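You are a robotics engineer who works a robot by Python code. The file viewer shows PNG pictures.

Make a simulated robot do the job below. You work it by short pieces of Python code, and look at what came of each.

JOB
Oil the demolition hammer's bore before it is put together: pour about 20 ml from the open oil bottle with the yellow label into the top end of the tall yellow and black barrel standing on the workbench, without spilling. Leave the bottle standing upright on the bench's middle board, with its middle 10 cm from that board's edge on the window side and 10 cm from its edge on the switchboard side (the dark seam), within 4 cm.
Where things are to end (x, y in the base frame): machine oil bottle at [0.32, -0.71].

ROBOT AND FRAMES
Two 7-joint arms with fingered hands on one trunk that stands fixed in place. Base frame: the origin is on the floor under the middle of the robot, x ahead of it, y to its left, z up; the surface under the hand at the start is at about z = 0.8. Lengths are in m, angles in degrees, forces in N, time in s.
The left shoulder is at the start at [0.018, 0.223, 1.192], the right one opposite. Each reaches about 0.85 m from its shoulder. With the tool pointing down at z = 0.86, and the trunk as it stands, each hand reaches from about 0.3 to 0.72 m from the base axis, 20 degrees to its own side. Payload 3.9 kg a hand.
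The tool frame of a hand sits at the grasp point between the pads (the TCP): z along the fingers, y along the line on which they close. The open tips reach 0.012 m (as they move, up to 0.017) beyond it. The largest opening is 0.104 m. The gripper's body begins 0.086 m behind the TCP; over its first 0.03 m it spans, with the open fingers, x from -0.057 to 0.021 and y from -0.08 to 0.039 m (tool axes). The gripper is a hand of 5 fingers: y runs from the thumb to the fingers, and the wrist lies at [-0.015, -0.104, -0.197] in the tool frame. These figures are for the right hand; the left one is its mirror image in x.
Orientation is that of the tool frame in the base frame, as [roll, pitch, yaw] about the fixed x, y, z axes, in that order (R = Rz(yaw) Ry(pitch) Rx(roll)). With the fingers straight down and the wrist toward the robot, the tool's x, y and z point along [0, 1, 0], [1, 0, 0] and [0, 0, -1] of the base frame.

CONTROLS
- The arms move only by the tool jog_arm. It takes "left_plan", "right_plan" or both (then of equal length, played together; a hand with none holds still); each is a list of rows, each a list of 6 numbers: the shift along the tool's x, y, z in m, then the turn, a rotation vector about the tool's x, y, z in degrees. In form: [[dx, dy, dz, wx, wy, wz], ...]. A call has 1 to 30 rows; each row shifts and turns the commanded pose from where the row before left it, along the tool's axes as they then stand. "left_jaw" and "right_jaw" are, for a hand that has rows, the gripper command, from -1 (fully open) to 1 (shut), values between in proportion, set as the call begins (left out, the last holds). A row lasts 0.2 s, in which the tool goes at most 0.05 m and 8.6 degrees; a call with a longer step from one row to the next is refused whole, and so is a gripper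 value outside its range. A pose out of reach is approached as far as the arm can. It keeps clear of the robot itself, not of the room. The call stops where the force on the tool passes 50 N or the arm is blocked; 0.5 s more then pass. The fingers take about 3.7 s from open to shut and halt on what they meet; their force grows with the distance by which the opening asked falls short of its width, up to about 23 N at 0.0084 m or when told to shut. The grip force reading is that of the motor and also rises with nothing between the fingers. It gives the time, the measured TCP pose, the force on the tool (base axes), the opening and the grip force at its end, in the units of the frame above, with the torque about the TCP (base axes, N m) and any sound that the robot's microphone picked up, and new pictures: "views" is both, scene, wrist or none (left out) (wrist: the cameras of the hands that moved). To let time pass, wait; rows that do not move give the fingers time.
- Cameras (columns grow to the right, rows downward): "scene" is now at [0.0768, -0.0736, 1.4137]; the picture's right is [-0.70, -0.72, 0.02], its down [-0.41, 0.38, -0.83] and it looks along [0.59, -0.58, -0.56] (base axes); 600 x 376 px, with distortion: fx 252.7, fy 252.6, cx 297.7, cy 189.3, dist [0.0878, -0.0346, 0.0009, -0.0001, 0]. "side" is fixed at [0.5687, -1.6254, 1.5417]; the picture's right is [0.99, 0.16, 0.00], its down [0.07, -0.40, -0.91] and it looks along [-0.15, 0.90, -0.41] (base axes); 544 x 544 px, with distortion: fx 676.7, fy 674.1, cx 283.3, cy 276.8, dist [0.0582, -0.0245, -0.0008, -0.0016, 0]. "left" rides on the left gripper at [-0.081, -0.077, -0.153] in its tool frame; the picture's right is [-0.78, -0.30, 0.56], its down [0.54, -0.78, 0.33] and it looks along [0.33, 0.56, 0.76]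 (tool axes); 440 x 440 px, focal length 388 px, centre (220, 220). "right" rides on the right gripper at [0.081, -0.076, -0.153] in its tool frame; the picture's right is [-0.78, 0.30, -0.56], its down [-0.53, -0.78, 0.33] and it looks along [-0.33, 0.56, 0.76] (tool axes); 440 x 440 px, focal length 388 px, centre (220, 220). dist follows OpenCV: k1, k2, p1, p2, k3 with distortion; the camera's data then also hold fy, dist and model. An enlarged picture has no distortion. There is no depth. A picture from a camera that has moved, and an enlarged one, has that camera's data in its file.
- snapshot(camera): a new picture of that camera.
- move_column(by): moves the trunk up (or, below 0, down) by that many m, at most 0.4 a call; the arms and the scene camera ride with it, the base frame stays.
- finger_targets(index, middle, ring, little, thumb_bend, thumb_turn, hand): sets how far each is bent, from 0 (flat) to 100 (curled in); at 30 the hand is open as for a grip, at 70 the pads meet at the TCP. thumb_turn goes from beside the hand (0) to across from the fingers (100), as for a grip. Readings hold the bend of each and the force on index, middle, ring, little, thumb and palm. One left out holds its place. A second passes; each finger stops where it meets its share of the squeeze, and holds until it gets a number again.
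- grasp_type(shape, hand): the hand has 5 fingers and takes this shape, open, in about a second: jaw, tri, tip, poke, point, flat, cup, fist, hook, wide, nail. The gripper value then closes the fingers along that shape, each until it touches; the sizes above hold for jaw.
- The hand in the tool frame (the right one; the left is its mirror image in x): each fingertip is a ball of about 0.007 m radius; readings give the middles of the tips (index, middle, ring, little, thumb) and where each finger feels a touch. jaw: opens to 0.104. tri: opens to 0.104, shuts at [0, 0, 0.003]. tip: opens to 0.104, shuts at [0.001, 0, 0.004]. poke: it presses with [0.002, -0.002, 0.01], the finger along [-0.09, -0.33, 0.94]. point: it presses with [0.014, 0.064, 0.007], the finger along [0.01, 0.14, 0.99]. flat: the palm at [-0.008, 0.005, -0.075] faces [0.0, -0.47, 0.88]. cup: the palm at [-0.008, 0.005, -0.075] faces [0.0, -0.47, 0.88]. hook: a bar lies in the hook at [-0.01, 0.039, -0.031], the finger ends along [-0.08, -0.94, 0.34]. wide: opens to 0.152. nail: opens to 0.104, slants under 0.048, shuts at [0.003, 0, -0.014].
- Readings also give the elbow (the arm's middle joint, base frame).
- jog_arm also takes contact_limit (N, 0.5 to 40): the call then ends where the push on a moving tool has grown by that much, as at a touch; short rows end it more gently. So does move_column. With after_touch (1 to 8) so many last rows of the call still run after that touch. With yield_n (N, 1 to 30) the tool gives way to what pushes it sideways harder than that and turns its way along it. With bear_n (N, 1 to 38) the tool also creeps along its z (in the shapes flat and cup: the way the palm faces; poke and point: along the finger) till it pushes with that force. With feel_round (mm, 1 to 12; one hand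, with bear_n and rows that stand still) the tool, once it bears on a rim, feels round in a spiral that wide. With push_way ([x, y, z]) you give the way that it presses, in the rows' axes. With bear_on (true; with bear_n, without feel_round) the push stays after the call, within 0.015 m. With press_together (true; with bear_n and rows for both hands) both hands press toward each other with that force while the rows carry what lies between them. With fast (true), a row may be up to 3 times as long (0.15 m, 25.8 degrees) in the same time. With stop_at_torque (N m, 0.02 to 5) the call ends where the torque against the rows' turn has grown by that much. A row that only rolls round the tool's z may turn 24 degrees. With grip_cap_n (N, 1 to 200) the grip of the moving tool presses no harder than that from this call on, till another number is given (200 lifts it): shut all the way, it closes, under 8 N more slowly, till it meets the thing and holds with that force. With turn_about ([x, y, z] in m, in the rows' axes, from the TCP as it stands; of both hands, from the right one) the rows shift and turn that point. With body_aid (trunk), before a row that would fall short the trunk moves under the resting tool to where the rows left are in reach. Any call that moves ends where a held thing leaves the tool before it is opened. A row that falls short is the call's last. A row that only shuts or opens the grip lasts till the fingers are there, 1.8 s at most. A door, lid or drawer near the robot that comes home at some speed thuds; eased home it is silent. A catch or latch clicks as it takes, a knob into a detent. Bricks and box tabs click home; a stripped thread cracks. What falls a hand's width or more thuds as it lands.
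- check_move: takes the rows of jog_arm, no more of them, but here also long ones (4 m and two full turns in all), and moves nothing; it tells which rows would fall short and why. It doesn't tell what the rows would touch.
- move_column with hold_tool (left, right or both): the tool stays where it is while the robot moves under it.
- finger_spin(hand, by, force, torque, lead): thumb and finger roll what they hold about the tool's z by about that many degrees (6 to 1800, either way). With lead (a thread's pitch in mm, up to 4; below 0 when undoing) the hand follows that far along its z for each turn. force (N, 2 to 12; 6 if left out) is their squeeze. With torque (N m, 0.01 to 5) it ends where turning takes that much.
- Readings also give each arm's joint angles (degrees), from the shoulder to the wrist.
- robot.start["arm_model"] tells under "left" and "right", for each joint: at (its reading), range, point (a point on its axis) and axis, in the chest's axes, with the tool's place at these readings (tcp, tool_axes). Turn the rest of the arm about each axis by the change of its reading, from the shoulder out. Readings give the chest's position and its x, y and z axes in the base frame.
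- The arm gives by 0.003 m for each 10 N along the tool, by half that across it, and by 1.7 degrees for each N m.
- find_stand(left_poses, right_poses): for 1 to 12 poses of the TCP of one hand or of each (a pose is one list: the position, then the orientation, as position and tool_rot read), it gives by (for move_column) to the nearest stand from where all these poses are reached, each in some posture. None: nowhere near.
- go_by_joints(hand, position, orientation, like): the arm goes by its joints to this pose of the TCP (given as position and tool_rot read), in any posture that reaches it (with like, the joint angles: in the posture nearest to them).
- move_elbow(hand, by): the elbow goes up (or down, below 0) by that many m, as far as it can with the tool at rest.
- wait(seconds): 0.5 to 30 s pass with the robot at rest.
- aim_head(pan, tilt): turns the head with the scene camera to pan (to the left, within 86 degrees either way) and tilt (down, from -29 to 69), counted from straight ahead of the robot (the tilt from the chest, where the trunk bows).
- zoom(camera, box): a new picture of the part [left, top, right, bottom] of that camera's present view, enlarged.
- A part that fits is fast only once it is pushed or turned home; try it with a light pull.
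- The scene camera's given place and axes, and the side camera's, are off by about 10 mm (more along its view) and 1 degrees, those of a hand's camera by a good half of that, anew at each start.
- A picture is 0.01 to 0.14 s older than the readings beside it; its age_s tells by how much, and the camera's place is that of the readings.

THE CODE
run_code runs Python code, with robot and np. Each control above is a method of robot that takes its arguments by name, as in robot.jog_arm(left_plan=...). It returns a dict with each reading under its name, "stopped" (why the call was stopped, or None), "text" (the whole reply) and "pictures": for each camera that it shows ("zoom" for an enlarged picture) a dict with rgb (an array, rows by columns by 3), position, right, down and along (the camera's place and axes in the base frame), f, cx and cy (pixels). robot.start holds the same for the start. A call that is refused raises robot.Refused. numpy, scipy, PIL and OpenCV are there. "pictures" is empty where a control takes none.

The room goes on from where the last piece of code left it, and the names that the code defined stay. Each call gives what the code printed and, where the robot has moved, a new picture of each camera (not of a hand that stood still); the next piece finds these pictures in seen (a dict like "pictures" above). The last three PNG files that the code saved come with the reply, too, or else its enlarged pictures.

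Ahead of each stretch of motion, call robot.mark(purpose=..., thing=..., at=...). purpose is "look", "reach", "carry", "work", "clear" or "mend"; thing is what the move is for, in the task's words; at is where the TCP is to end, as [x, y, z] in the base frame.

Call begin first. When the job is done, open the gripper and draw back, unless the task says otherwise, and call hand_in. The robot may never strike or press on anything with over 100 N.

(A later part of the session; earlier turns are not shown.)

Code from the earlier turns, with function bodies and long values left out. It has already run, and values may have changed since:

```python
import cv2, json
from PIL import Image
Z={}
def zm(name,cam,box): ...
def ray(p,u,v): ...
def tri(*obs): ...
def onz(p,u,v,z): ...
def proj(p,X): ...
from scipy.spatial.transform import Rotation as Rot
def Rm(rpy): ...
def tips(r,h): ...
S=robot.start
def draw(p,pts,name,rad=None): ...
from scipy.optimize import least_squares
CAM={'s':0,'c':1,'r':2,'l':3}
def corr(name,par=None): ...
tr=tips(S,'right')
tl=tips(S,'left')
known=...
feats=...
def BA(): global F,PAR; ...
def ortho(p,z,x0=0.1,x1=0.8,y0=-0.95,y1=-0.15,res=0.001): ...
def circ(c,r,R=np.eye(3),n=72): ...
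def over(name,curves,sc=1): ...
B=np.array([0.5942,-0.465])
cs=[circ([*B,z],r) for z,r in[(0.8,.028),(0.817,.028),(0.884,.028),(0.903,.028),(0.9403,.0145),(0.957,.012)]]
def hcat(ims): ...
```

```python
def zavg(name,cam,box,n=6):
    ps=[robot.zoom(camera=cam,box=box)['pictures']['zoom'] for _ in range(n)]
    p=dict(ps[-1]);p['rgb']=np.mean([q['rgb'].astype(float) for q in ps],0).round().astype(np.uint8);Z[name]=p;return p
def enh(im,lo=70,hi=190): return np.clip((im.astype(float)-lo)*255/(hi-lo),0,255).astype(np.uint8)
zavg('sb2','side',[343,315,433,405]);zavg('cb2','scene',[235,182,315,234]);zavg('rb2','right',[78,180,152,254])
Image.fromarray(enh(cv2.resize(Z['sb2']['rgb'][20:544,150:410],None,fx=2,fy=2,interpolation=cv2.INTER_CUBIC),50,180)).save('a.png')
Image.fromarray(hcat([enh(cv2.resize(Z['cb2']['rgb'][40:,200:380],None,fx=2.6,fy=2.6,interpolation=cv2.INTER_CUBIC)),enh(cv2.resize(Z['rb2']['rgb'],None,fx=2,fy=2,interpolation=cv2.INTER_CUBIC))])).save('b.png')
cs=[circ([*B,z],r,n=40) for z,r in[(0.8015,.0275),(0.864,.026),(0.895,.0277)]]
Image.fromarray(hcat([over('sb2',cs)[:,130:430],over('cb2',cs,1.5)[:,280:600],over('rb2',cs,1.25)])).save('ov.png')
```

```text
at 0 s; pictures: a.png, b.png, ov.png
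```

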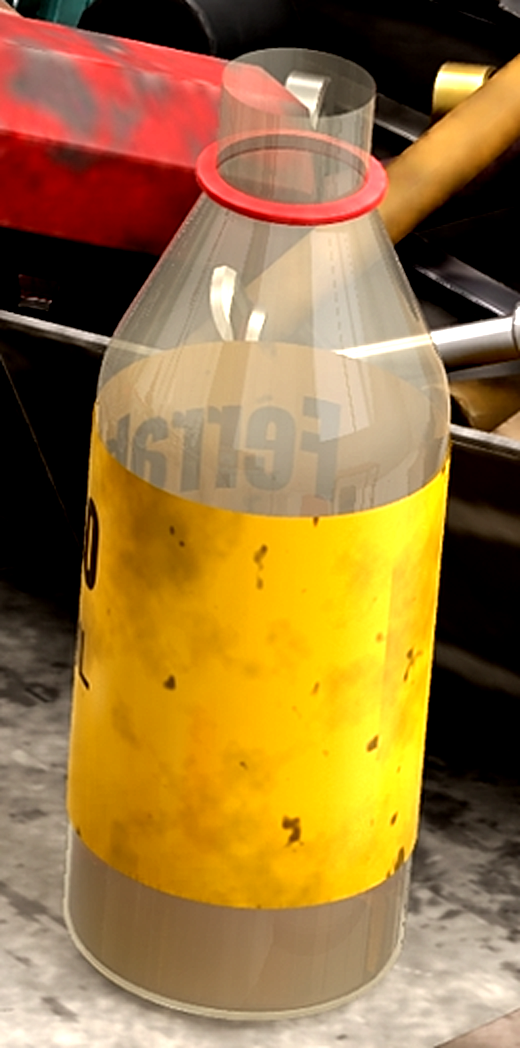

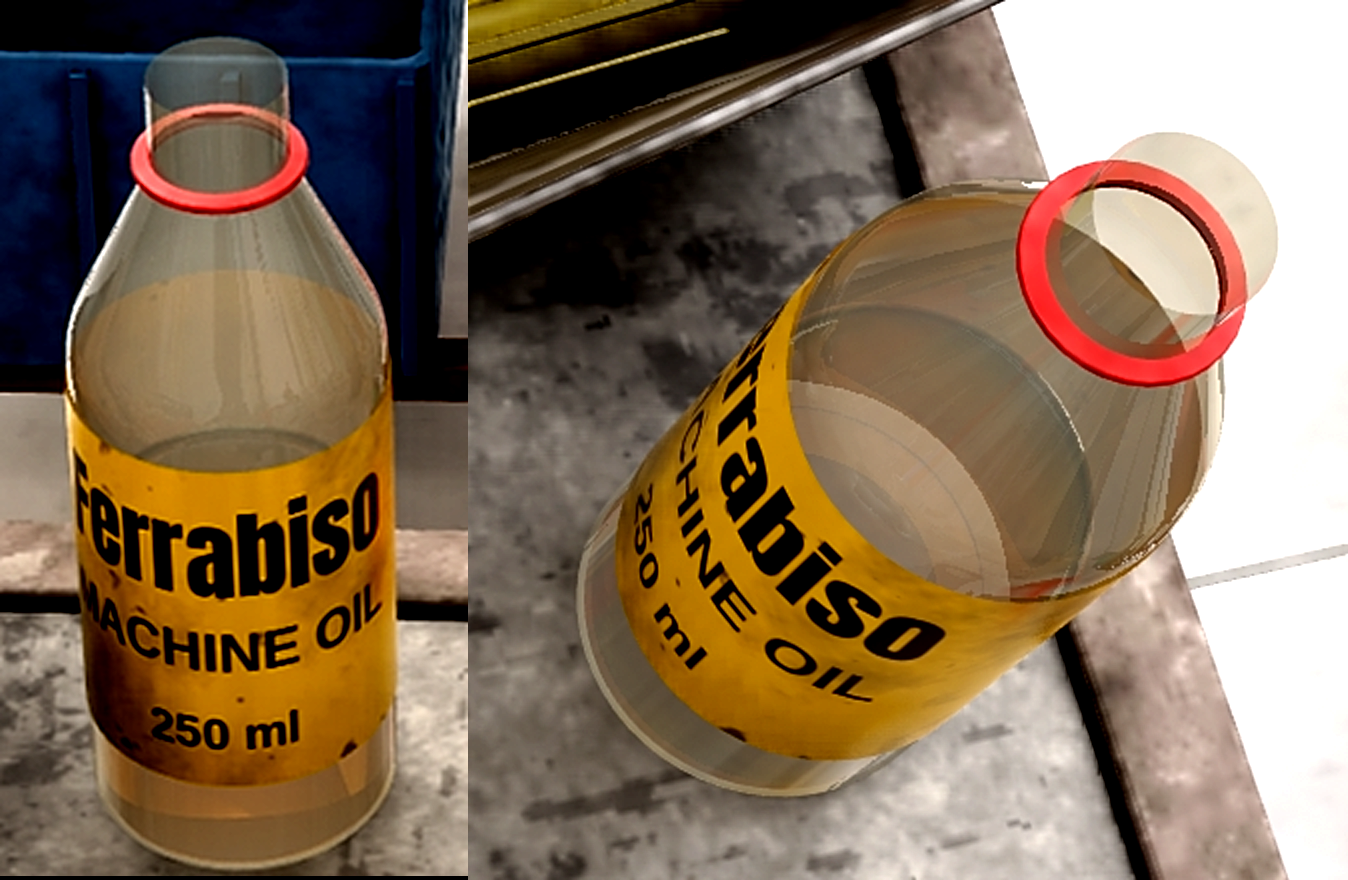

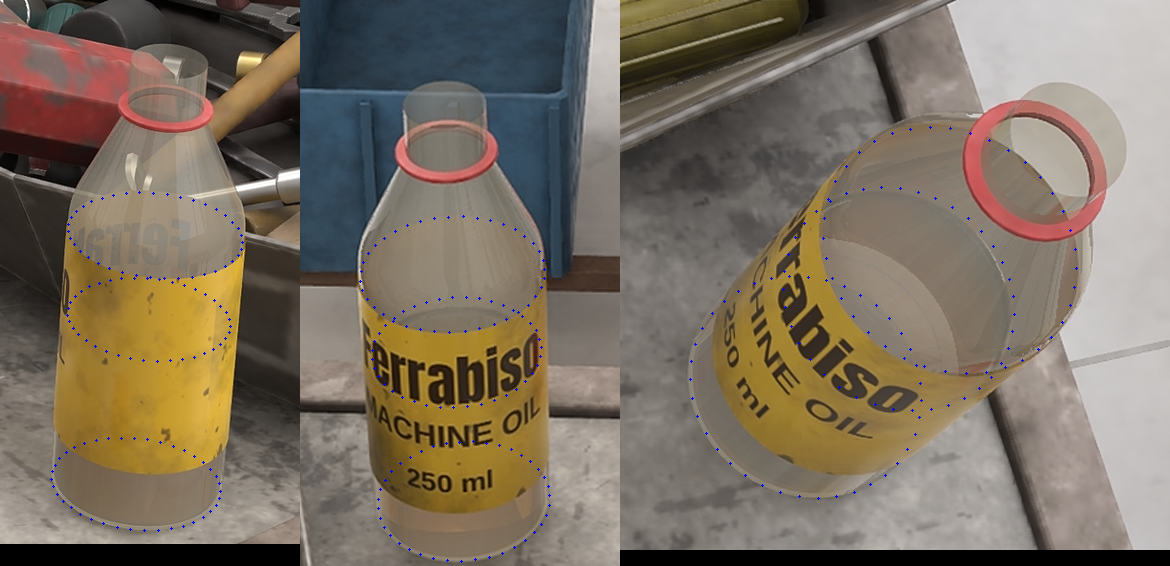

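```python
def fitcirc(obs,c0,r0,free=('z','r')):
    def un(x):
        d=dict(x=c0[0],y=c0[1],z=c0[2],r=r0);d.update(dict(zip(free,x)));return d
    def res(x):
        d=un(x);out=[]
        for n,u,v in obs:
            o,dd=ray(corr(n),u,v);P=o+dd*(d['z']-o[2])/dd[2];out.append(np.hypot(P[0]-d['x'],P[1]-d['y'])-d['r'])
        return np.array(out)*1000
    d0=dict(x=c0[0],y=c0[1],z=c0[2],r=r0)
    s=least_squares(res,[d0[k] for k in free]);return {k:round(float(v),4) for k,v in un(s.x).items()},s.fun.round(2)
rb=lambda u,v:('rb2',(u-468)/2-.25,v/2-.25); cb=lambda u,v:('cb2',u/2.6+200-.3,v/2.6+40-.3); sb=lambda u,v:('sb2',u/2+150-.25,v/2+20-.25)
lev=[rb(879,307),rb(1000,347),rb(1060,412),rb(1091,490),rb(1088,540),rb(810,322),cb(234,428),cb(170,443),cb(310,441)]
print('level',fitcirc(lev,[*B,.86],.026)); print(fitcirc(lev,[*B,.86],.0262,('z',)))
lab=[rb(790,400),rb(850,525),rb(950,590),rb(1040,602),cb(234,472),cb(130,455),cb(340,447),sb(290,517),sb(150,487),sb(400,500),sb(260,341),cb(234,270)]
print('label top',fitcirc(lab,[*B,.895],.0277,('x','y','z','r')))
print('label bot',fitcirc([sb(270,909),sb(130,882),sb(380,888),cb(240,785),rb(800,758),rb(630,650)],[*B,.82],.0275,('z',)))
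# profile from the silhouette
def prof(n,u,v):
    o,d=ray(corr(n),u,v);t=((B-o[:2])@d[:2])/(d[:2]@d[:2]);P=o+t*d;return round(P[2],4),round(float(np.linalg.norm(P[:2]-B)),4)
for l,r in[((222,80),(376,90)),((219,140),(373,150)),((203,200),(381,207)),((170,255),(402,260)),((137,308),(424,312)),((110,350),(443,355)),((99,385),(450,390)),((94,425),(450,430)),((64,900),(407,920))]:
    print(prof(*sb(*l)),prof(*sb(*r)))
print('tray crease',tri((corr('sB'),105,299),(corr('cB'),454,181),(corr('rB'),98,385)))
print('red tool end',tri((corr('sB'),47,246),(corr('cB'),420,258)))
print('gear box corner',tri((corr('sA'),190,98),(corr('cA'),316,123),(corr('rA'),199,335)))
print('lug',tri((corr('cA'),164,197),(corr('rA'),59,209)))
print('bore',fitcirc([('st',207,122),('st',325,126),('st',266,98),('st',266,149),('ct',279,92),('ct',372,99),('ct',326,75),('ct',325,116)],[.4554,-.6445,1.072],.015,('x','y','z','r')))
print('barrel base',fitcirc([('sA',279,312),('sA',320,338),('sA',360,316),('cA',275,99),('cA',248,82),('cA',303,85)],[.4554,-.6445,.80],.025,('x','y','r')))
AM=S['arm_model']['right']
def fk(q,r=S):
    R=np.eye(3);t=np.zeros(3);pts=[];ax=[]
    for i in range(7):
        a=np.array(AM['axis'][i]);a=a/np.linalg.norm(a);p=np.array(AM['point'][i])
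        pts.append(R@p+t);ax.append(R@a)
        Ri=Rot.from_rotvec(a*np.radians(q[i]-AM['at'][i])).as_matrix()
        t=t+R@(p-Ri@p);R=R@Ri
    C=np.array(r['chest axes']).T;c=np.array(r['chest position'])
    return C@(R@AM['tcp']+t)+c,C@R@np.array(AM['tool_axes']).T,np.array(pts)@C.T+c,np.array(ax)@C.T
print(fk(S['right_joint angles'])[:3])
```

```text
level ({'x': 0.5942, 'y': -0.465, 'z': 0.8594, 'r': 0.0266}, array([ 0.07,  0.01, -0.14,  0.34,  0.03, -0.15,  0.47, -0.12, -0.5 ]))
({'x': 0.5942, 'y': -0.465, 'z': 0.8598, 'r': 0.0262}, array([ 0.26,  0.12, -0.02,  0.51,  0.25,  0.13,  0.3 , -0.24, -0.58]))
label top ({'x': 0.5938, 'y': -0.465, 'z': 0.8953, 'r': 0.0284}, array([-0.15, -0.04, -0.15, -0.21, -0.44, -0.07,  0.58, -0.17,  0.27,
        0.36,  0.37, -0.35]))
label bot ({'x': 0.5942, 'y': -0.465, 'z': 0.8219, 'r': 0.0275}, array([-1.15,  0.12,  0.65, -0.17,  0.57,  2.41]))
(np.float64(0.9568), 0.0117) (np.float64(0.9574), 0.0122)
(np.float64(0.9462), 0.0115) (np.float64(0.9468), 0.0125)
(np.float64(0.9353), 0.0133) (np.float64(0.9369), 0.0145)
(np.float64(0.925), 0.0178) (np.float64(0.9279), 0.0184)
(np.float64(0.9151), 0.0224) (np.float64(0.9191), 0.0225)
(np.float64(0.9071), 0.0262) (np.float64(0.9118), 0.0261)
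(np.float64(0.9006), 0.0276) (np.float64(0.9056), 0.0276)
(np.float64(0.8932), 0.028) (np.float64(0.8984), 0.0282)
(np.float64(0.8036), 0.0276) (np.float64(0.8067), 0.0282)
tray crease (array([ 0.5465, -0.3738,  0.8618]), [0.0012, 0.001, 0.0017])
red tool end (array([ 0.4968, -0.302 ,  0.864 ]), [0.0007, 0.0007])
gear box corner (array([ 0.3586, -0.5525,  0.8812]), [0.0022, 0.0027, 0.0005])
lug (array([ 0.3963, -0.4346,  0.8608]), [0.0005, 0.0005])
bore ({'x': 0.4553, 'y': -0.6446, 'z': 1.0719, 'r': 0.016}, array([-0.13, -0.21, -0.14, -0.11,  0.38,  0.3 , -0.02, -0.06]))
barrel base ({'x': 0.4549, 'y': -0.6432, 'z': 0.8, 'r': 0.0242}, array([-0.64, -0.16, -0.02,  0.07,  0.06,  0.68]))
(array([ 0.37076074, -0.45696951,  1.29878803]), array([[ 3.42348914e-06,  9.99915732e-01,  3.91886970e-04],
       [ 1.00000384e+00, -7.80102873e-06, -1.38673058e-04],
       [-1.42581492e-04,  3.91684889e-04, -9.99919503e-01]]), array([[ 0.01743842, -0.15368971,  1.19210914],
       [ 0.01745767, -0.22319011,  1.19217007],
       [ 0.00154517, -0.30177746,  1.24898603],
       [-0.0168012 , -0.48398945,  1.38833632],
       [ 0.07212598, -0.49097141,  1.43083295],
       [ 0.2662752 , -0.47190568,  1.4959509 ],
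       [ 0.29933966, -0.47193193,  1.45207396]]))
at 0 s; pictures: none, as the robot has not moved
```

```python
def Rg(yaw,pitch):
    a,t=np.radians([yaw,pitch]);z=np.array([np.cos(t)*np.cos(a),np.cos(t)*np.sin(a),-np.sin(t)]);x=np.array([np.sin(t)*np.cos(a),np.sin(t)*np.sin(a),np.cos(t)])
    return np.c_[x,np.cross(z,x),z]
def rows(p,R,poses):
    out=[]
    for p2,R2 in poses:
        out.append([*(R.T@(np.array(p2)-p)),*Rot.from_matrix(R.T@R2).as_rotvec(degrees=True)]);p,R=np.array(p2),R2
    return [[float(v) for v in r] for r in out]
def pose(r): return np.array(r['right_position']),Rm(r['right_tool_rot'])
RNG=np.array(AM['range'])
def ik(p,R,q,r=S,it=30):
    q=np.array(q,float)
    for _ in range(it):
        t,Rr,pts,ax=fk(q,r);e=np.r_[p-t,0.3*Rot.from_matrix(R@Rr.T).as_rotvec()]
        if np.linalg.norm(e)<1e-4:break
        J=np.vstack([np.cross(ax,t-pts).T,0.3*ax.T]);dq=J.T@np.linalg.solve(J@J.T+1e-4*np.eye(6),e)
        q=np.clip(q+np.degrees(dq)*min(1,0.3/np.abs(dq).max()),RNG[:,0],RNG[:,1])
    return q,np.linalg.norm(e)
def slerp(R1,R2,s): return R1@Rot.from_rotvec(s*Rot.from_matrix(R1.T@R2).as_rotvec()).as_matrix()
# inner profile (height above base, radius)
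PH=np.array([0.002,0.103,0.1095,0.117,0.1265,0.136,0.140,0.157]);PR=np.array([.0279,.0277,.0261,.0225,.0181,.0139,.012,.012])-0.0012
hh=np.linspace(0.002,0.157,1551);rr=np.interp(hh,PH,PR)
def vol(tilt,head=0,rr=rr):
    t=np.radians(tilt);zl=0.157*np.cos(t)-rr[-1]*np.sin(t)+head
    s=np.clip((zl-hh*np.cos(t))/np.sin(t)/rr,-1,1);A=rr**2*(np.arcsin(s)+s*np.sqrt(1-s*s)+np.pi/2)
    return np.trapezoid(A,hh)*1e6
print('V0',np.trapezoid(np.pi*rr**2*(hh<0.0595),hh)*1e6,'cap',np.trapezoid(np.pi*rr**2,hh)*1e6)
print({t:round(vol(t),1) for t in range(70,92,1)})
p0,R0=pose(S)
BORE=np.array([.4553,-.6446,1.0719])
def Rtilt(az,t): a=np.radians(az);return Rot.from_rotvec(np.radians(t)*np.array([-np.sin(a),np.cos(a),0])).as_matrix()
for yaw,pit in[(-15,12),(-15,20)]:
    RG=Rg(yaw,pit);pG=np.array([*B,0.883])+0.012*RG[:,2]
    q=np.array(S['right_joint angles']);prev=(p0,R0)
    Rp=Rtilt(15,85)@Rg(-22,pit);pP=BORE+[-0.075*np.cos(np.radians(15)),-0.075*np.sin(np.radians(15)),0.025]
    way=[(pG-0.08*RG[:,2]+[0,0,0.03],RG),(pG,RG),(pG+[-0.05,0,0.13],RG),(np.array([.36,-.57,1.06]),Rg(-22,pit)),(pP,Rg(-22,pit)),(pP,Rp),(pP,Rg(-22,pit)),(np.array([.33,-.715,.883]),Rg(-20,pit))]
    print(robot.check_move(right_plan=rows(p0,R0,way))['text'])
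    for k,(p,R) in enumerate(way):
        for s in np.linspace(0,1,21)[1:]:
            q,e=ik(prev[0]+s*(p-prev[0]),slerp(prev[1],R,s),q)
            if k==0 and round(s*20)%4==0: print('   ',q.round(),round(e,4))
        prev=(p,R);f=fk(q);print(q.round(),round(e,4),'elbow',f[2][3].round(3),'w',f[2][5].round(3))
```

```text
V0 128.11815913900162 cap 276.08584803758305
{70: np.float64(239.1), 71: np.float64(235.2), 72: np.float64(230.9), 73: np.float64(225.9), 74: np.float64(220.3), 75: np.float64(214.0), 76: np.float64(206.7), 77: np.float64(198.2), 78: np.float64(189.0), 79: np.float64(179.3), 80: np.float64(169.1), 81: np.float64(158.8), 82: np.float64(148.2), 83: np.float64(137.5), 84: np.float64(126.7), 85: np.float64(116.0), 86: np.float64(105.3), 87: np.float64(94.7), 88: np.float64(84.3), 89: np.float64(74.1), 90: np.float64(64.2), 91: np.float64(54.6)}
every row is in reach
right fingertips at the last pose, as now bent (base frame): [[0.315, -0.769, 0.89], [0.312, -0.769, 0.873], [0.305, -0.766, 0.857], [0.285, -0.757, 0.846], [0.353, -0.658, 0.884]]
    [ 30. 123. -16. 111. 107. -46.  37.] 0.0001
    [ 31. 118. -31. 125.  53. -34. 102.] 0.0
    [ 40.  97. -50. 130.  11. -58. 142.] 0.0
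    [ 35.  76. -57. 121. -12. -80. 165.] 0.0
    [ 19.  45. -35. 101. -34. -85. 172.] 0.0002
[ 19.  45. -35. 101. -34. -85. 172.] 0.0002 elbow [ 0.105 -0.446  0.968] w [ 0.368 -0.296  0.953]
[ 26.  31. -28.  76. -44. -68. 172.] 0.0001 elbow [ 0.149 -0.384  0.938] w [ 0.443 -0.316  0.907]
[ 22.  41. -20. 105. -31. -82. 154.] 0.0001 elbow [ 0.123 -0.432  0.962] w [ 0.393 -0.316  1.037]
[-30.  54.  27. 133. -17. -84. 158.] 0.0 elbow [-0.064 -0.493  1.025] w [ 0.217 -0.4    1.086]
[-30.  59.  40. 118.  -5. -70. 152.] 0.0001 elbow [-0.053 -0.509  1.048] w [ 0.24  -0.494  1.123]
[ -43.   95.   42.  106.   20. -102.   93.] 0.0 elbow [ 0.057 -0.548  1.211] w [ 0.348 -0.465  1.193]
[-31.  59.  40. 118.  -5. -70. 153.] 0.0 elbow [-0.054 -0.511  1.051] w [ 0.24  -0.494  1.123]
[-28.  37.  29.  93. -39. -36. 172.] 0.0001 elbow [-0.092 -0.43   0.962] w [ 0.182 -0.55   0.909]
every row is in reach
right fingertips at the last pose, as now bent (base frame): [[0.315, -0.769, 0.889], [0.311, -0.768, 0.873], [0.302, -0.765, 0.858], [0.281, -0.755, 0.851], [0.353, -0.658, 0.884]]
    [ 28. 124. -14. 110. 108. -47.  38.] 0.0001
    [ 23. 123. -25. 124.  58. -33. 102.] 0.0001
    [ 25.  97. -31. 129.  21. -62. 134.] 0.0
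    [ 23.  71. -35. 122.  -4. -82. 149.] 0.0
    [ 25.  49. -38. 104. -22. -90. 165.] 0.0
[ 25.  49. -38. 104. -22. -90. 165.] 0.0 elbow [ 0.12  -0.461  0.991] w [ 0.376 -0.298  0.99 ]
[ 33.  39. -42.  79. -26. -75. 169.] 0.0001 elbow [ 0.166 -0.42   0.975] w [ 0.448 -0.318  0.932]
[ 32.  51. -35. 106. -15. -91. 157.] 0.0001 elbow [ 0.141 -0.471  1.017] w [ 0.398 -0.318  1.062]
[-37.  64.  34. 134.  -4. -90. 159.] 0.0 elbow [-0.053 -0.523  1.078] w [ 0.223 -0.402  1.113]
[-37.  65.  46. 118.   6. -75. 149.] 0.0001 elbow [-0.049 -0.526  1.085] w [ 0.245 -0.496  1.15 ]
[ -48.  101.   43.  102.   24. -106.   92.] 0.0 elbow [ 0.086 -0.542  1.231] w [ 0.375 -0.461  1.19 ]
[-37.  65.  46. 118.   6. -75. 149.] 0.0 elbow [-0.049 -0.527  1.087] w [ 0.245 -0.496  1.15 ]
[-35.  47.  27.  97. -25. -45. 168.] 0.0 elbow [-0.096 -0.471  1.009] w [ 0.187 -0.552  0.936]
at 0 s; pictures: scene, side
```

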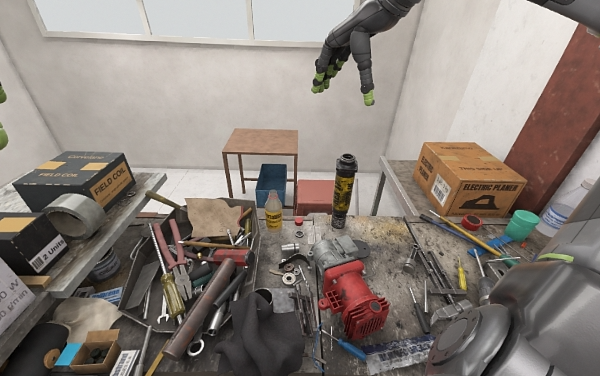

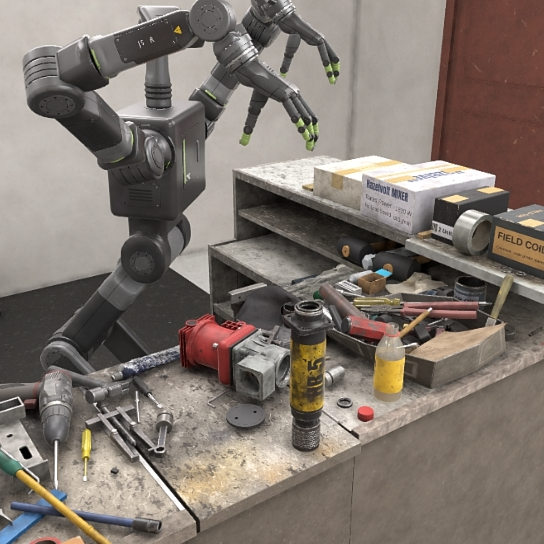

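```python
from scipy.interpolate import CubicSpline
def ease(n,a=0.25):
    t=(np.arange(n)+.5)/n;v=np.minimum(1,np.minimum(t,1-t)/a);v=np.sin(v*np.pi/2);s=np.cumsum(v);return s/s[-1]
def bez(P,s):
    P=[np.array(p,float) for p in P]
    while len(P)>1:P=[(1-s)*a+s*b for a,b in zip(P[:-1],P[1:])]
    return P[0]
def stat(rw): rw=np.array(rw);return len(rw),np.linalg.norm(rw[:,:3],axis=1).max().round(4),np.linalg.norm(rw[:,3:],axis=1).max().round(2)
def show(r): print({k:v for k,v in r.items() if k.startswith('right') or k in('stopped','time','chest position') or 'sound' in k})
RG=Rg(-8,20);pG=np.array([.594,-.465,0.893])+0.012*RG[:,2]
pre=pG-0.075*RG[:,2]+[0,0,0.015]
path=[(bez([p0,p0+[0.05,0,-0.10],pre-0.05*RG[:,2]+[0,0,0.06],pre],s),slerp(R0,RG,s)) for s in ease(20)]
rw=rows(p0,R0,path);print(stat(rw),pG,pre)
q=np.array(S['right_joint angles'])
for p,R in path: q,e=ik(p,R,q)
print(q.round(),fk(q)[2][[3,5]].round(3))
c=robot.check_move(right_plan=rw);print(c)
if 'every row is in reach' in c['text']:
    robot.mark(purpose='reach',thing='oil bottle with the yellow label',at=pG.round(4).tolist())
    r=robot.jog_arm(right_plan=rw,right_jaw=-0.62);CMD=path[-1];show(r)
```

```text
(20, np.float64(0.0277), np.float64(7.01)) [ 0.60516657 -0.46656936  0.88889576] [ 0.5353755  -0.45676086  0.92954727]
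[ 27.  57. -46. 105. -17. -82. 172.] [[ 0.111 -0.491  1.027]
 [ 0.361 -0.327  0.983]]
{'stopped': None, 'text': 'every row is in reach\nright fingertips at the last pose, as now bent (base frame): [[0.532, -0.513, 0.936], [0.528, -0.513, 0.919], [0.518, -0.512, 0.905], [0.496, -0.507, 0.897], [0.546, -0.397, 0.93]]', 'every row is in reach': '', 'right fingertips at the last pose, as now bent (base frame)': [[0.532, -0.513, 0.936], [0.528, -0.513, 0.919], [0.518, -0.512, 0.905], [0.496, -0.507, 0.897], [0.546, -0.397, 0.93]], 'pictures': {}}
{'stopped': None, 'time': 5.0, 'right_position': [0.536, -0.4536, 0.9316], 'right_tool_rot': [-179.3, -70.1, -8.6], 'right_force': [0.1, 0.0, 0.4], 'right_ft_torque': [-0.01, -0.01, 0.01], 'right_opening': 0.0854, 'right_grip_force': 0.1, 'right_shape': 'jaw', 'right_bend': [37.0, 38.0, 37.0, 37.0, 37.0, 98.0], 'right_finger forces': [0.0, 0.1, 0.0, 0.0, 0.0, 0.1], 'right_fingertips': [[0.0059, 0.0491, 0.0037], [-0.0107, 0.0488, 0.004], [-0.0272, 0.0499, -0.0004], [-0.0418, 0.0498, -0.0166], [0.0, -0.0489, 0.0026]], 'right_joint angles': [20.7, 52.9, -35.8, 105.6, -20.6, -80.5, 165.9], 'right_elbow': [0.1011, -0.4786, 1.0045], "right joints allow a turn about the tool's z of": [220.0, -180.0], 'chest position': [-0.022, -0.0025, 1.1929]}
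at 5 s; pictures: scene, right, side
```

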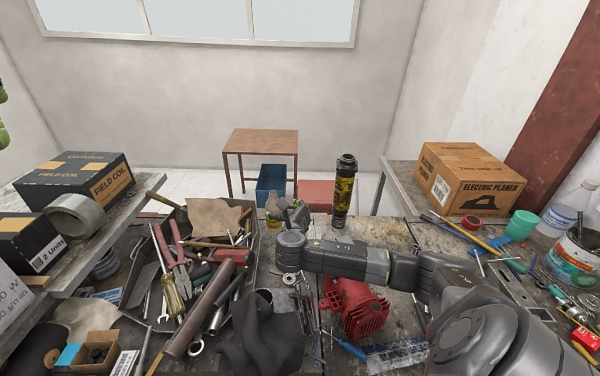

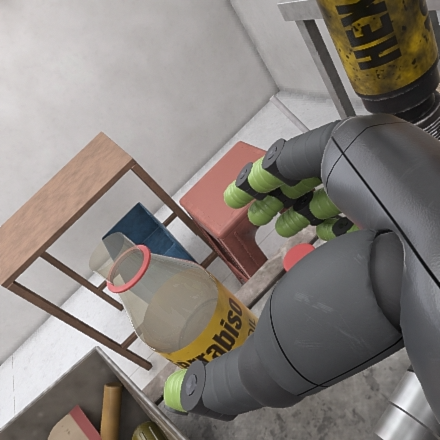

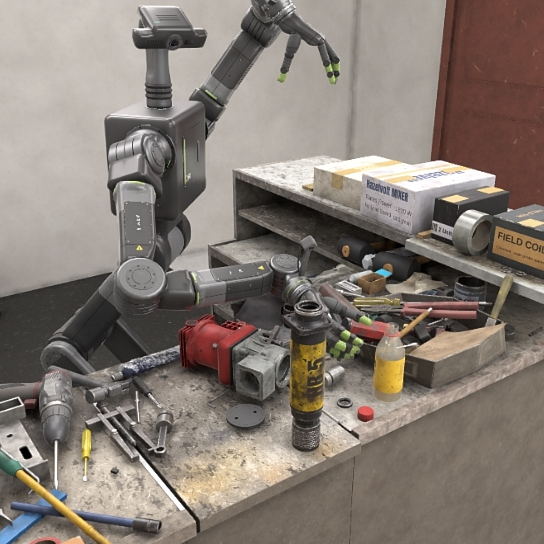

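```python
r1=r
print(fk(r['right_joint angles'],r)[0],Rot.from_matrix(fk(r['right_joint angles'],r)[1]).as_euler('xyz',degrees=True))
zm('r1b','right',[80,220,170,310]);zm('s1f','side',[320,305,410,395]);zm('c1f','scene',[250,182,330,234])
cs=[circ([*B,z],rr_,n=30) for z,rr_ in[(0.895,.028),(0.9403,.0145),(0.957,.012)]]
Image.fromarray(over('r1b',cs)).save('a.png')
draw(corr('s1f'),tips(r,'right'),'b',0.007);draw(corr('c1f'),tips(r,'right'),'c',0.007)
print(proj(corr('r1b'),[F['ring'],F['mouth']]),proj(corr('s1f'),tips(r,'right')))
print({k:Z['c1f'][k] for k in('position','along')},{k:Z['r1b'][k] for k in('position','along')})
```

```text
[ 0.53571296 -0.45313339  0.93210219] [-179.79794929  -69.96886468   -8.18723187]
r1b (440, 440, 3) 1899.0 684.4 -0.0
s1f (544, 544, 3) 4083.3 -220.5 -171.0
c1f (377, 600, 3) 1834.1 355.4 52.8
[[247.9943457  241.32163931]
 [140.44443062 155.76008626]] [[236.1868473  223.70100983]
 [216.93577528 265.0095935 ]
 [183.52349322 301.1072516 ]
 [119.66399811 313.88427964]
 [284.4461004   99.73065051]]
{'position': array([ 0.0776, -0.0732,  1.4137]), 'along': array([ 0.5877, -0.5829, -0.5611])} {'position': array([ 0.4331, -0.3635,  1.0607]), 'along': array([ 0.5189, -0.6318, -0.5759])}
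at 5 s; pictures: a.png, b.png, c.png
```

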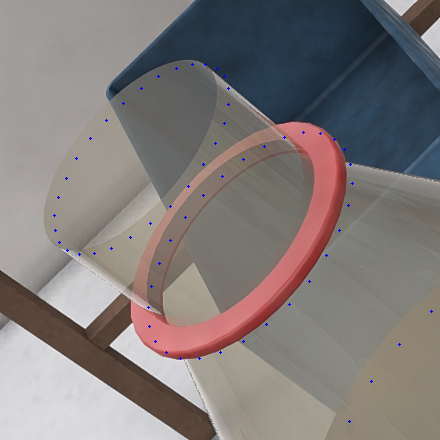

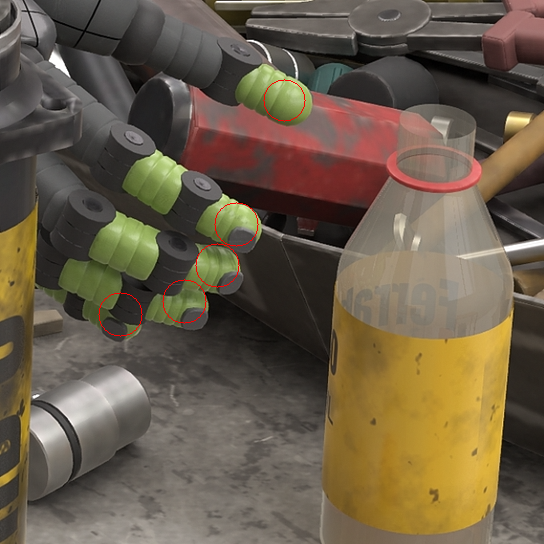

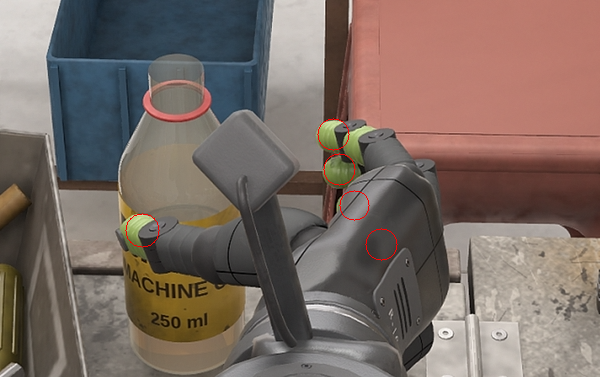

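```python
CMD=(np.array([0.5359,-0.4534,0.9318]),RG)
q,e=ik(pG,RG,r['right_joint angles'],r);print(q.round(),fk(q,r)[2][3:].round(3))
for nm,a,b in [('cap',(190,362),(375,306)),('flange R',(253,327),(362,262)),('flange L',(213,316),(325,268))]:
    print(nm,tri((corr('sS'),*a),(corr('cS'),*b)))
zm('s1a','side',[100,230,400,430])
print(proj(corr('s1a'),[[0.18,-0.41,0.90]]))
```

```text
[ 30.  43. -39.  84. -25. -69. 167.] [[ 0.148 -0.438  0.981]
 [ 0.242 -0.416  0.96 ]
 [ 0.431 -0.337  0.942]
 [ 0.467 -0.375  0.927]]
cap (array([ 0.1918, -0.4537,  0.8304]), [0.0034, 0.0034])
flange R (array([ 0.2913, -0.4635,  0.9197]), [0.0325, 0.0325])
flange L (array([ 0.2654, -0.3946,  0.9256]), [0.0404, 0.0404])
s1a (544, 544, 3) 1231.8 331.7 175.0
[[163.22583559 257.5940149 ]]
at 5 s; pictures: s1a.png
```

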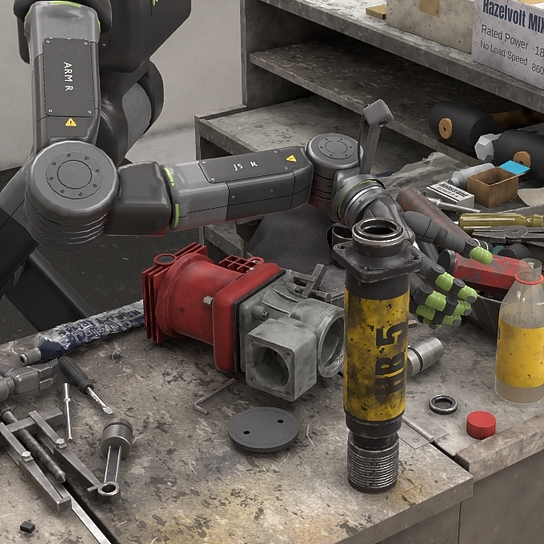

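```python
robot.mark(purpose='reach',thing='oil bottle with the yellow label',at=pG.round(4).tolist())
r=robot.move_elbow(hand='right',by=0.05);show(r)
def go(path,**k):
    global CMD,r
    rw=rows(*CMD,path);print(stat(rw))
    r=robot.jog_arm(right_plan=rw,**k)
    CMD=(np.array(path[-1][0]),path[-1][1]) if r['stopped'] is None else pose(r)
    show(r);p,R=pose(r);print('err mm',((p-CMD[0])*1000).round(1),'deg',Rot.from_matrix(R@CMD[1].T).as_rotvec(degrees=True).round(2));return r
if r['stopped'] is None and np.linalg.norm(pose(r)[0]-CMD[0])<0.002 and r['right_elbow'][2]>1.03:
    a=CMD[0].copy()
    go([(bez([a,pG-0.035*RG[:,2]+[0,0,0.003],pG],s),RG) for s in ease(8,0.4)],right_jaw=-0.52)
```

```text
{'stopped': None, 'time': 5.9, 'right_position': [0.5359, -0.4538, 0.9318], 'right_tool_rot': [-179.6, -70.2, -8.3], 'right_force': [0.0, -0.6, 0.5], 'right_ft_torque': [0.0, 0.01, -0.02], 'right_opening': 0.0854, 'right_grip_force': 0.1, 'right_shape': 'jaw', 'right_bend': [37.0, 38.0, 37.0, 37.0, 37.0, 98.0], 'right_finger forces': [0.0, 0.1, 0.0, 0.1, 0.0, 0.0], 'right_fingertips': [[0.0059, 0.0491, 0.0037], [-0.0107, 0.0488, 0.004], [-0.0272, 0.0499, -0.0004], [-0.0418, 0.0498, -0.0166], [0.0, -0.0489, 0.0026]], 'right_joint angles': [27.3, 57.3, -45.9, 105.7, -17.2, -82.6, 171.8], 'right_elbow': [0.1133, -0.4926, 1.0266], 'right hand out of reach, approached as far as the arm can': 'row 1', 'chest position': [-0.0217, -0.0026, 1.1926]}
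at 6 s; pictures: scene, side
```

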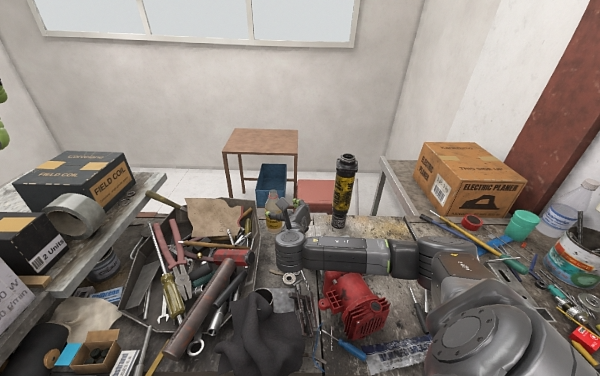

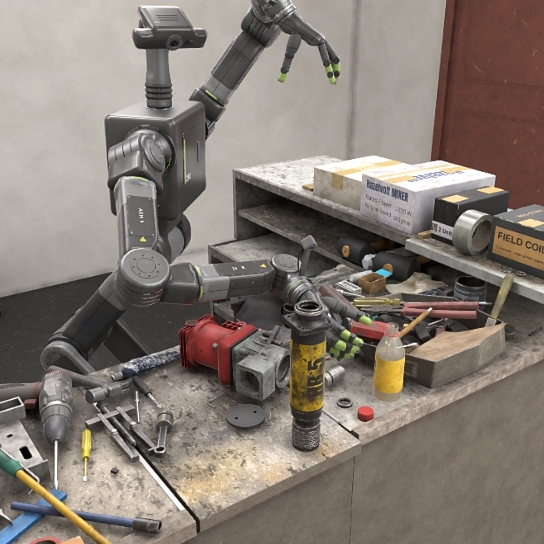

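```python
def armpts(q,r):
    t,R,pts,ax=fk(q,r);out=[]
    def cyl(c,a,rad,h0,h1):
        u=np.cross(a,[0,0,1.]);u/=np.linalg.norm(u);v=np.cross(a,u)
        for h in np.linspace(h0,h1,8): out.append(circ(c+h*a,rad,np.c_[u,v,a],24))
    cyl(pts[3],ax[3],.045,-.05,.05);cyl(pts[4],ax[4],.038,-.06,.17);cyl(pts[5],ax[5],.035,-.04,.04)
    return np.vstack(out)
def motor_clear(P):
    a=np.array([.165,-.39,.85]);b=np.array([.37,-.5,.85]);t=np.clip((P-a)@(b-a)/((b-a)@(b-a)),0,1)
    return (np.linalg.norm(P-a-t[:,None]*(b-a),axis=1)-0.06).min()
for yaw,pit in[(-8,20),(-10,20),(-8,22),(-12,22)]:
    R=Rg(yaw,pit);p=np.array([.594,-.465,0.893])+0.012*R[:,2]
    q,e=ik(p,R,r['right_joint angles'],r);P=armpts(q,r);print(yaw,pit,q.round(),round(e,4),fk(q,r)[2][[3,5]].round(3).tolist(),'low',P[P[:,2].argmin()].round(3),'motor',motor_clear(P).round(3))
```

```text
-8 20 [ 34.  47. -48.  84. -21. -71. 172.] 0.0 [[0.157, -0.451, 1.001], [0.431, -0.337, 0.942]] low [ 0.451 -0.346  0.894] motor 0.027
-10 20 [ 35.  45. -48.  83. -21. -73. 172.] 0.0 [[0.161, -0.446, 0.998], [0.436, -0.331, 0.942]] low [ 0.456 -0.341  0.894] motor 0.026
-8 22 [ 35.  47. -48.  84. -19. -71. 169.] 0.0 [[0.158, -0.453, 1.003], [0.433, -0.337, 0.948]] low [ 0.451 -0.348  0.9  ] motor 0.03
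-12 22 [ 36.  45. -48.  83. -19. -76. 170.] 0.0 [[0.167, -0.443, 0.998], [0.442, -0.326, 0.948]] low [ 0.46  -0.338  0.9  ] motor 0.029
at 6 s; pictures: none, as the robot has not moved
```

```python
Rold=CMD[1];RG=Rg(-8,22);pG=np.array([.5942,-.4648,0.8925])+0.012*RG[:,2]
a=CMD[0].copy()
robot.mark(purpose='reach',thing='oil bottle with the yellow label',at=pG.round(4).tolist())
go([(bez([a,pG-0.035*RG[:,2]+[0,0,0.003],pG],s),slerp(Rold,RG,s)) for s in ease(8,0.4)]+[(pG,RG)]*3,right_jaw=-0.52)
print(r['text'])
zm('s2f','side',[320,305,430,415]);zm('c2f','scene',[235,182,315,234])
```

```text
(11, np.float64(0.0149), np.float64(0.35))
{'stopped': None, 'time': 8.2, 'right_position': [0.6055, -0.4678, 0.8864], 'right_tool_rot': [-180.0, -67.9, -7.8], 'right_force': [-0.4, -0.5, -0.3], 'right_mean force': [0.2, 0.06, -0.18], 'right_ft_torque': [-0.02, 0.02, 0.0], 'right_opening': 0.0775, 'right_grip_force': 0.1, 'right_shape': 'jaw', 'right_bend': [40.0, 40.0, 39.0, 39.0, 40.0, 99.0], 'right_finger forces': [0.1, 0.1, 0.1, 0.0, 0.0, 0.0], 'right_fingertips': [[0.006, 0.0458, 0.0037], [-0.0108, 0.0457, 0.0036], [-0.0265, 0.0466, -0.0005], [-0.0419, 0.0474, -0.014], [0.0001, -0.047, 0.003]], 'right_joint angles': [24.5, 37.0, -26.3, 84.4, -27.9, -65.9, 156.0], 'right_elbow': [0.1383, -0.4107, 0.952], "right joints allow a turn about the tool's z of": [210.0, -210.0], 'chest position': [-0.0217, -0.0024, 1.1932]}
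err mm [ 0.3 -1.5 -1.6] deg [0.01 0.1  0.2 ]
time: 8.2
left_position: [0.3684, -0.0336, 1.3519]
left_tool_rot: [-179.9, -0.1, 90.0]
left_force: [0.0, 0.6, 0.1]
left_mean force: [-0.34, -0.03, 0.04]
left_ft_torque: [-0.02, -0.01, 0.01]
left_opening: 0.1036
left_grip_force: 0.0
left_shape: jaw
left_bend: [30.0, 30.0, 30.0, 30.0, 30.0, 97.0]
left_finger forces: [0.0, 0.0, 0.0, 0.1, 0.0, 0.0]
left_fingertips: [[-0.0058, 0.0582, 0.0026], [0.0114, 0.0593, 0.004], [0.0283, 0.0606, 0.0], [0.0432, 0.0573, -0.019], [0.0003, -0.0593, 0.0018]]
left_joint angles: [145.0, 11.0, -87.2, 84.0, 105.5, -97.5, 74.4]
left_elbow: [0.2122, 0.2656, 1.4537]
right_position: [0.6055, -0.4678, 0.8864]
right_tool_rot: [-180.0, -67.9, -7.8]
right_force: [-0.4, -0.5, -0.3]
right_mean force: [0.2, 0.06, -0.18]
right_ft_torque: [-0.02, 0.02, 0.0]
right_opening: 0.0775
right_grip_force: 0.1
right_shape: jaw
right_bend: [40.0, 40.0, 39.0, 39.0, 40.0, 99.0]
right_finger forces: [0.1, 0.1, 0.1, 0.0, 0.0, 0.0]
right_fingertips: [[0.006, 0.0458, 0.0037], [-0.0108, 0.0457, 0.0036], [-0.0265, 0.0466, -0.0005], [-0.0419, 0.0474, -0.014], [0.0001, -0.047, 0.003]]
right_joint angles: [24.5, 37.0, -26.3, 84.4, -27.9, -65.9, 156.0]
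right_elbow: [0.1383, -0.4107, 0.952]
right joints allow a turn about the tool's z of: [210.0, -210.0]
trunk travel left (down, up): [-0.307, 0.084]
chest position: [-0.0217, -0.0024, 1.1932]
chest axes: [[0.9996, 0.0, -0.0277], [0.0, 1.0, 0.0016], [0.0277, -0.0016, 0.9996]]
head pan, tilt: [-44.1, 32.9]
s2f (544, 544, 3) 3342.6 -180.3 -139.9
c2f (377, 600, 3) 1836.9 463.7 52.9
at 8 s; pictures: scene, right, side, s2f.png, c2f.png
```

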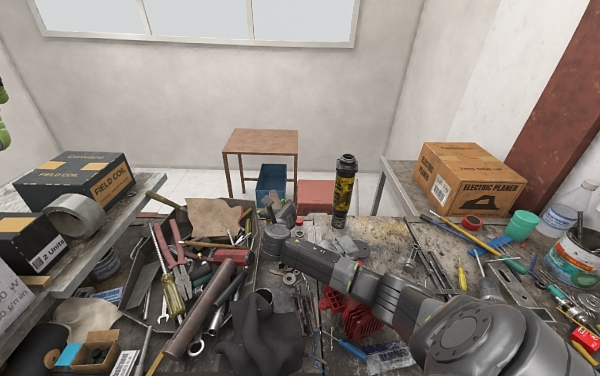

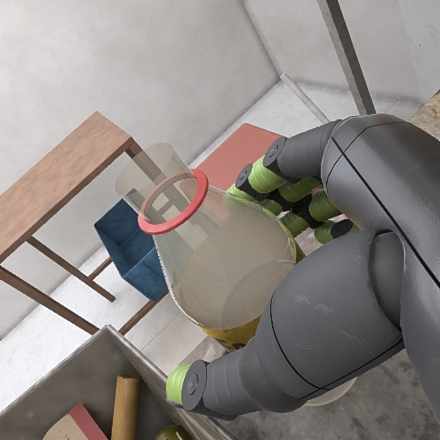

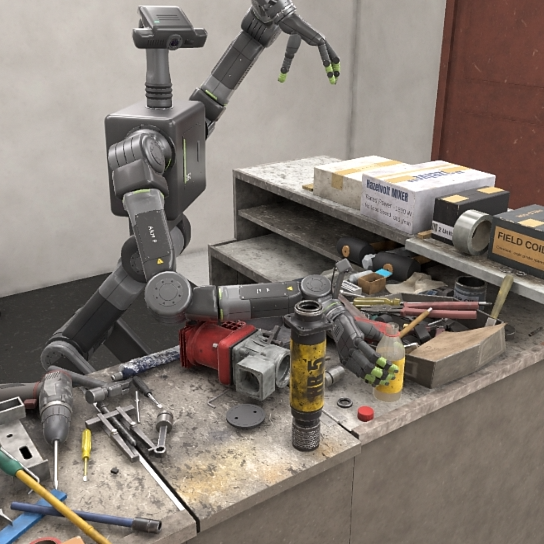

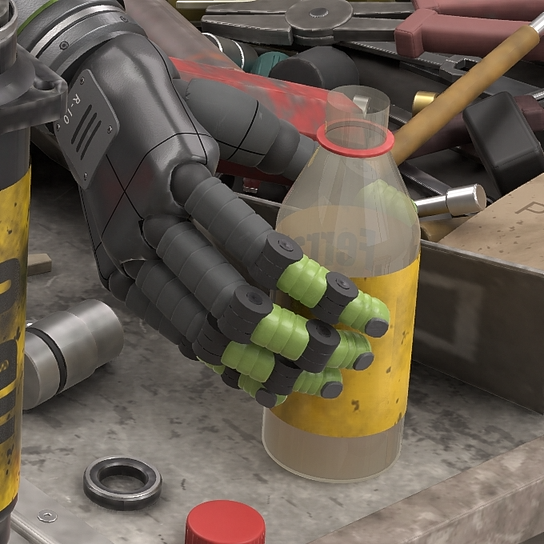

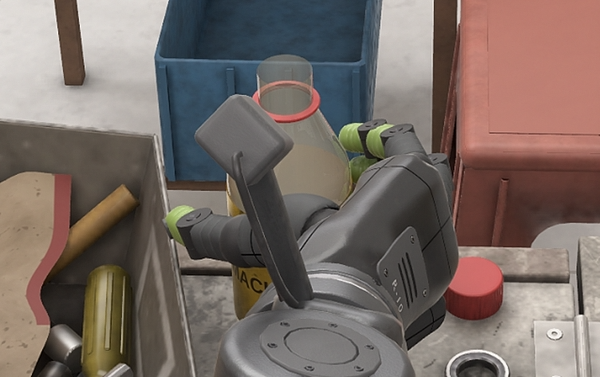

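```python
r2=r
zm('s2a','side',[100,230,400,430])
P=armpts(r['right_joint angles'],r);print(motor_clear(P),P[P[:,2].argmin()],fk(r['right_joint angles'],r)[0])
d=np.abs(Z['s2a']['rgb'].astype(int)-Z['s1a']['rgb']).astype(np.uint8)
Image.fromarray(hcat([Z['s2a']['rgb'],enh(d,0,80)])).save('s2a.png')
zm('s2e','side',[135,260,255,380])
zavg('r2b','right',[100,130,320,350]);Image.fromarray(enh(cv2.resize(Z['r2b']['rgb'],None,fx=2,fy=2,interpolation=cv2.INTER_CUBIC),60,220)).save('a.png')
```

```text
s2a (544, 544, 3) 1231.8 331.7 175.0
-0.0172079020890661 [ 0.13999501 -0.40560053  0.88715984] [ 0.60460129 -0.46631989  0.88819613]
s2e (544, 544, 3) 3060.4 669.9 76.1
at 8 s; pictures: s2a.png, s2e.png, a.png
```

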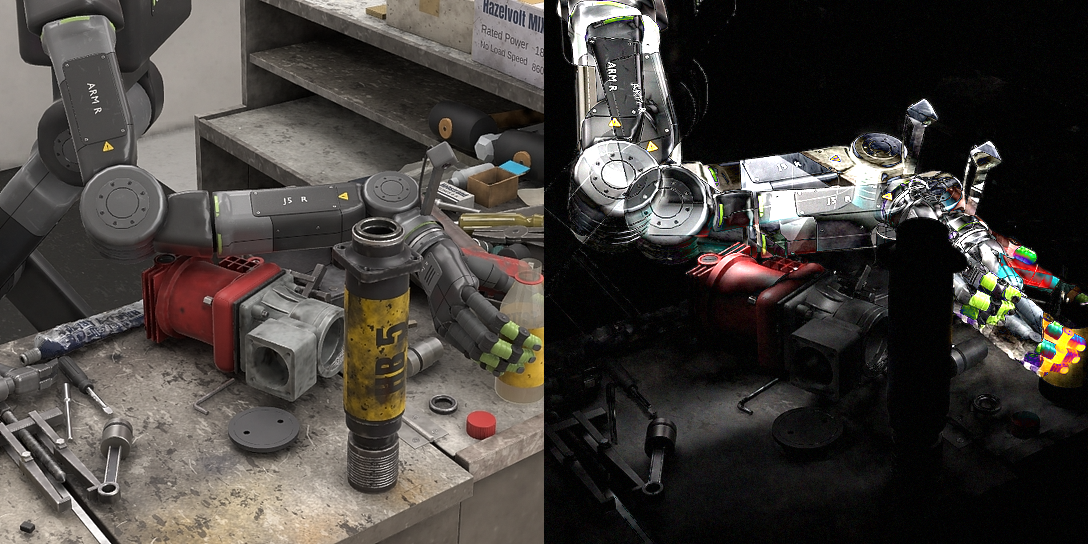

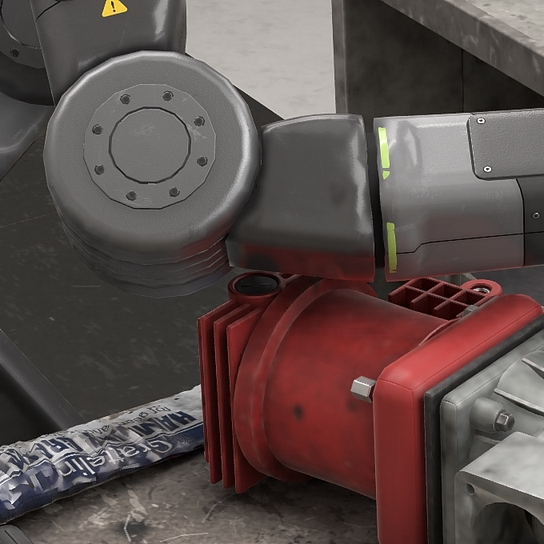

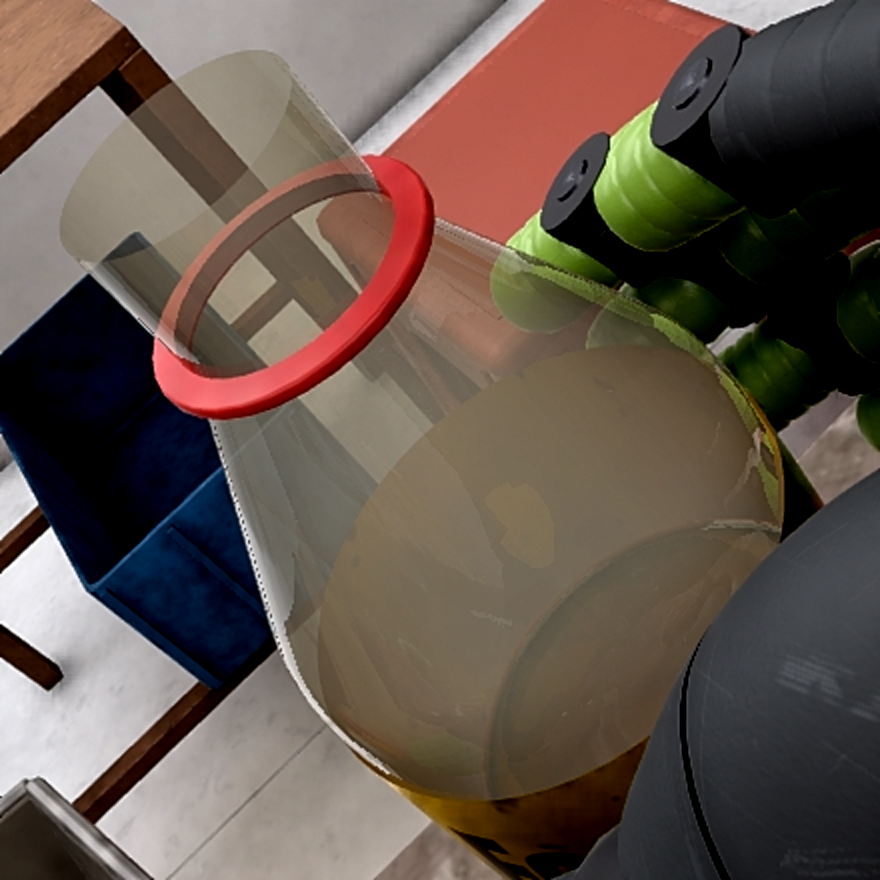

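```python
robot.mark(purpose='reach',thing='oil bottle with the yellow label',at=pG.round(4).tolist())
pG=pG+[0,0,0.0012]
go([(pG,RG)],right_jaw=1)
r=robot.wait(seconds=1.5);show(r)
zm('s3f','side',[320,305,430,415]);zm('s3e','side',[135,260,255,380]);zavg('r3b','right',[100,130,320,350],3)
Image.fromarray(hcat([Z['s2f']['rgb'],Z['s3f']['rgb']])).save('s3f.png')
Image.fromarray(hcat([Z['r2b']['rgb'],Z['r3b']['rgb']])).save('a.png')
```

```text
(1, np.float64(0.0012), np.float64(0.0))
{'stopped': None, 'time': 8.9, 'right_position': [0.6051, -0.4679, 0.8892], 'right_tool_rot': [-180.0, -67.9, -7.8], 'right_force': [-0.8, 0.6, 0.2], 'right_ft_torque': [-0.01, -0.03, 0.01], 'right_opening': 0.0622, 'right_grip_force': 0.2, 'right_shape': 'jaw', 'right_bend': [48.0, 46.0, 46.0, 46.0, 45.0, 99.0], 'right_finger forces': [0.0, 0.0, 0.0, 0.1, 0.0, 0.1], 'right_fingertips': [[0.0057, 0.0358, 0.004], [-0.0109, 0.0379, 0.004], [-0.0275, 0.0394, 0.0003], [-0.0426, 0.04, -0.0119], [-0.0008, -0.0402, 0.0029]], 'right_joint angles': [24.6, 37.1, -26.2, 84.6, -27.8, -66.1, 155.9], 'right_elbow': [0.137, -0.4144, 0.9529], "right joints allow a turn about the tool's z of": [210.0, -210.0], 'chest position': [-0.0217, -0.0023, 1.1932]}
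err mm [-0.1 -1.6 -0. ] deg [0.01 0.1  0.2 ]
{'stopped': None, 'time': 10.7, 'right_position': [0.6048, -0.4679, 0.8892], 'right_tool_rot': [179.1, -67.8, -7.0], 'right_force': [0.4, -0.5, 1.3], 'right_mean force': [-0.04, -0.88, 0.29], 'right_ft_torque': [-0.14, 0.06, -0.03], 'right_opening': 0.0389, 'right_grip_force': 22.6, 'right_shape': 'jaw', 'right_bend': [57.0, 54.0, 53.0, 58.0, 55.0, 100.0], 'right_finger forces': [10.8, 7.5, 2.8, 2.4, 22.5, 0.1], 'right_fingertips': [[0.0055, 0.0237, 0.0038], [-0.0105, 0.0281, 0.0034], [-0.0282, 0.03, -0.0009], [-0.0432, 0.0255, -0.0125], [0.0014, -0.0282, 0.003]], 'right_touch': [[0.0051, 0.0248, -0.0047], [-0.0115, 0.0244, 0.0029], [-0.0282, 0.0246, -0.0007], [-0.0415, 0.0205, -0.0099], [0.0003, -0.0271, -0.0041]], 'right_joint angles': [24.6, 37.1, -26.3, 84.6, -27.8, -66.1, 155.7], 'right_elbow': [0.1397, -0.4159, 0.9544], 'chest position': [-0.0218, -0.0024, 1.1932]}
s3f (544, 544, 3) 3342.6 -180.3 -139.9
s3e (544, 544, 3) 3060.4 669.9 76.1
at 11 s; pictures: scene, right, side, s3e.png, s3f.png, a.png
```

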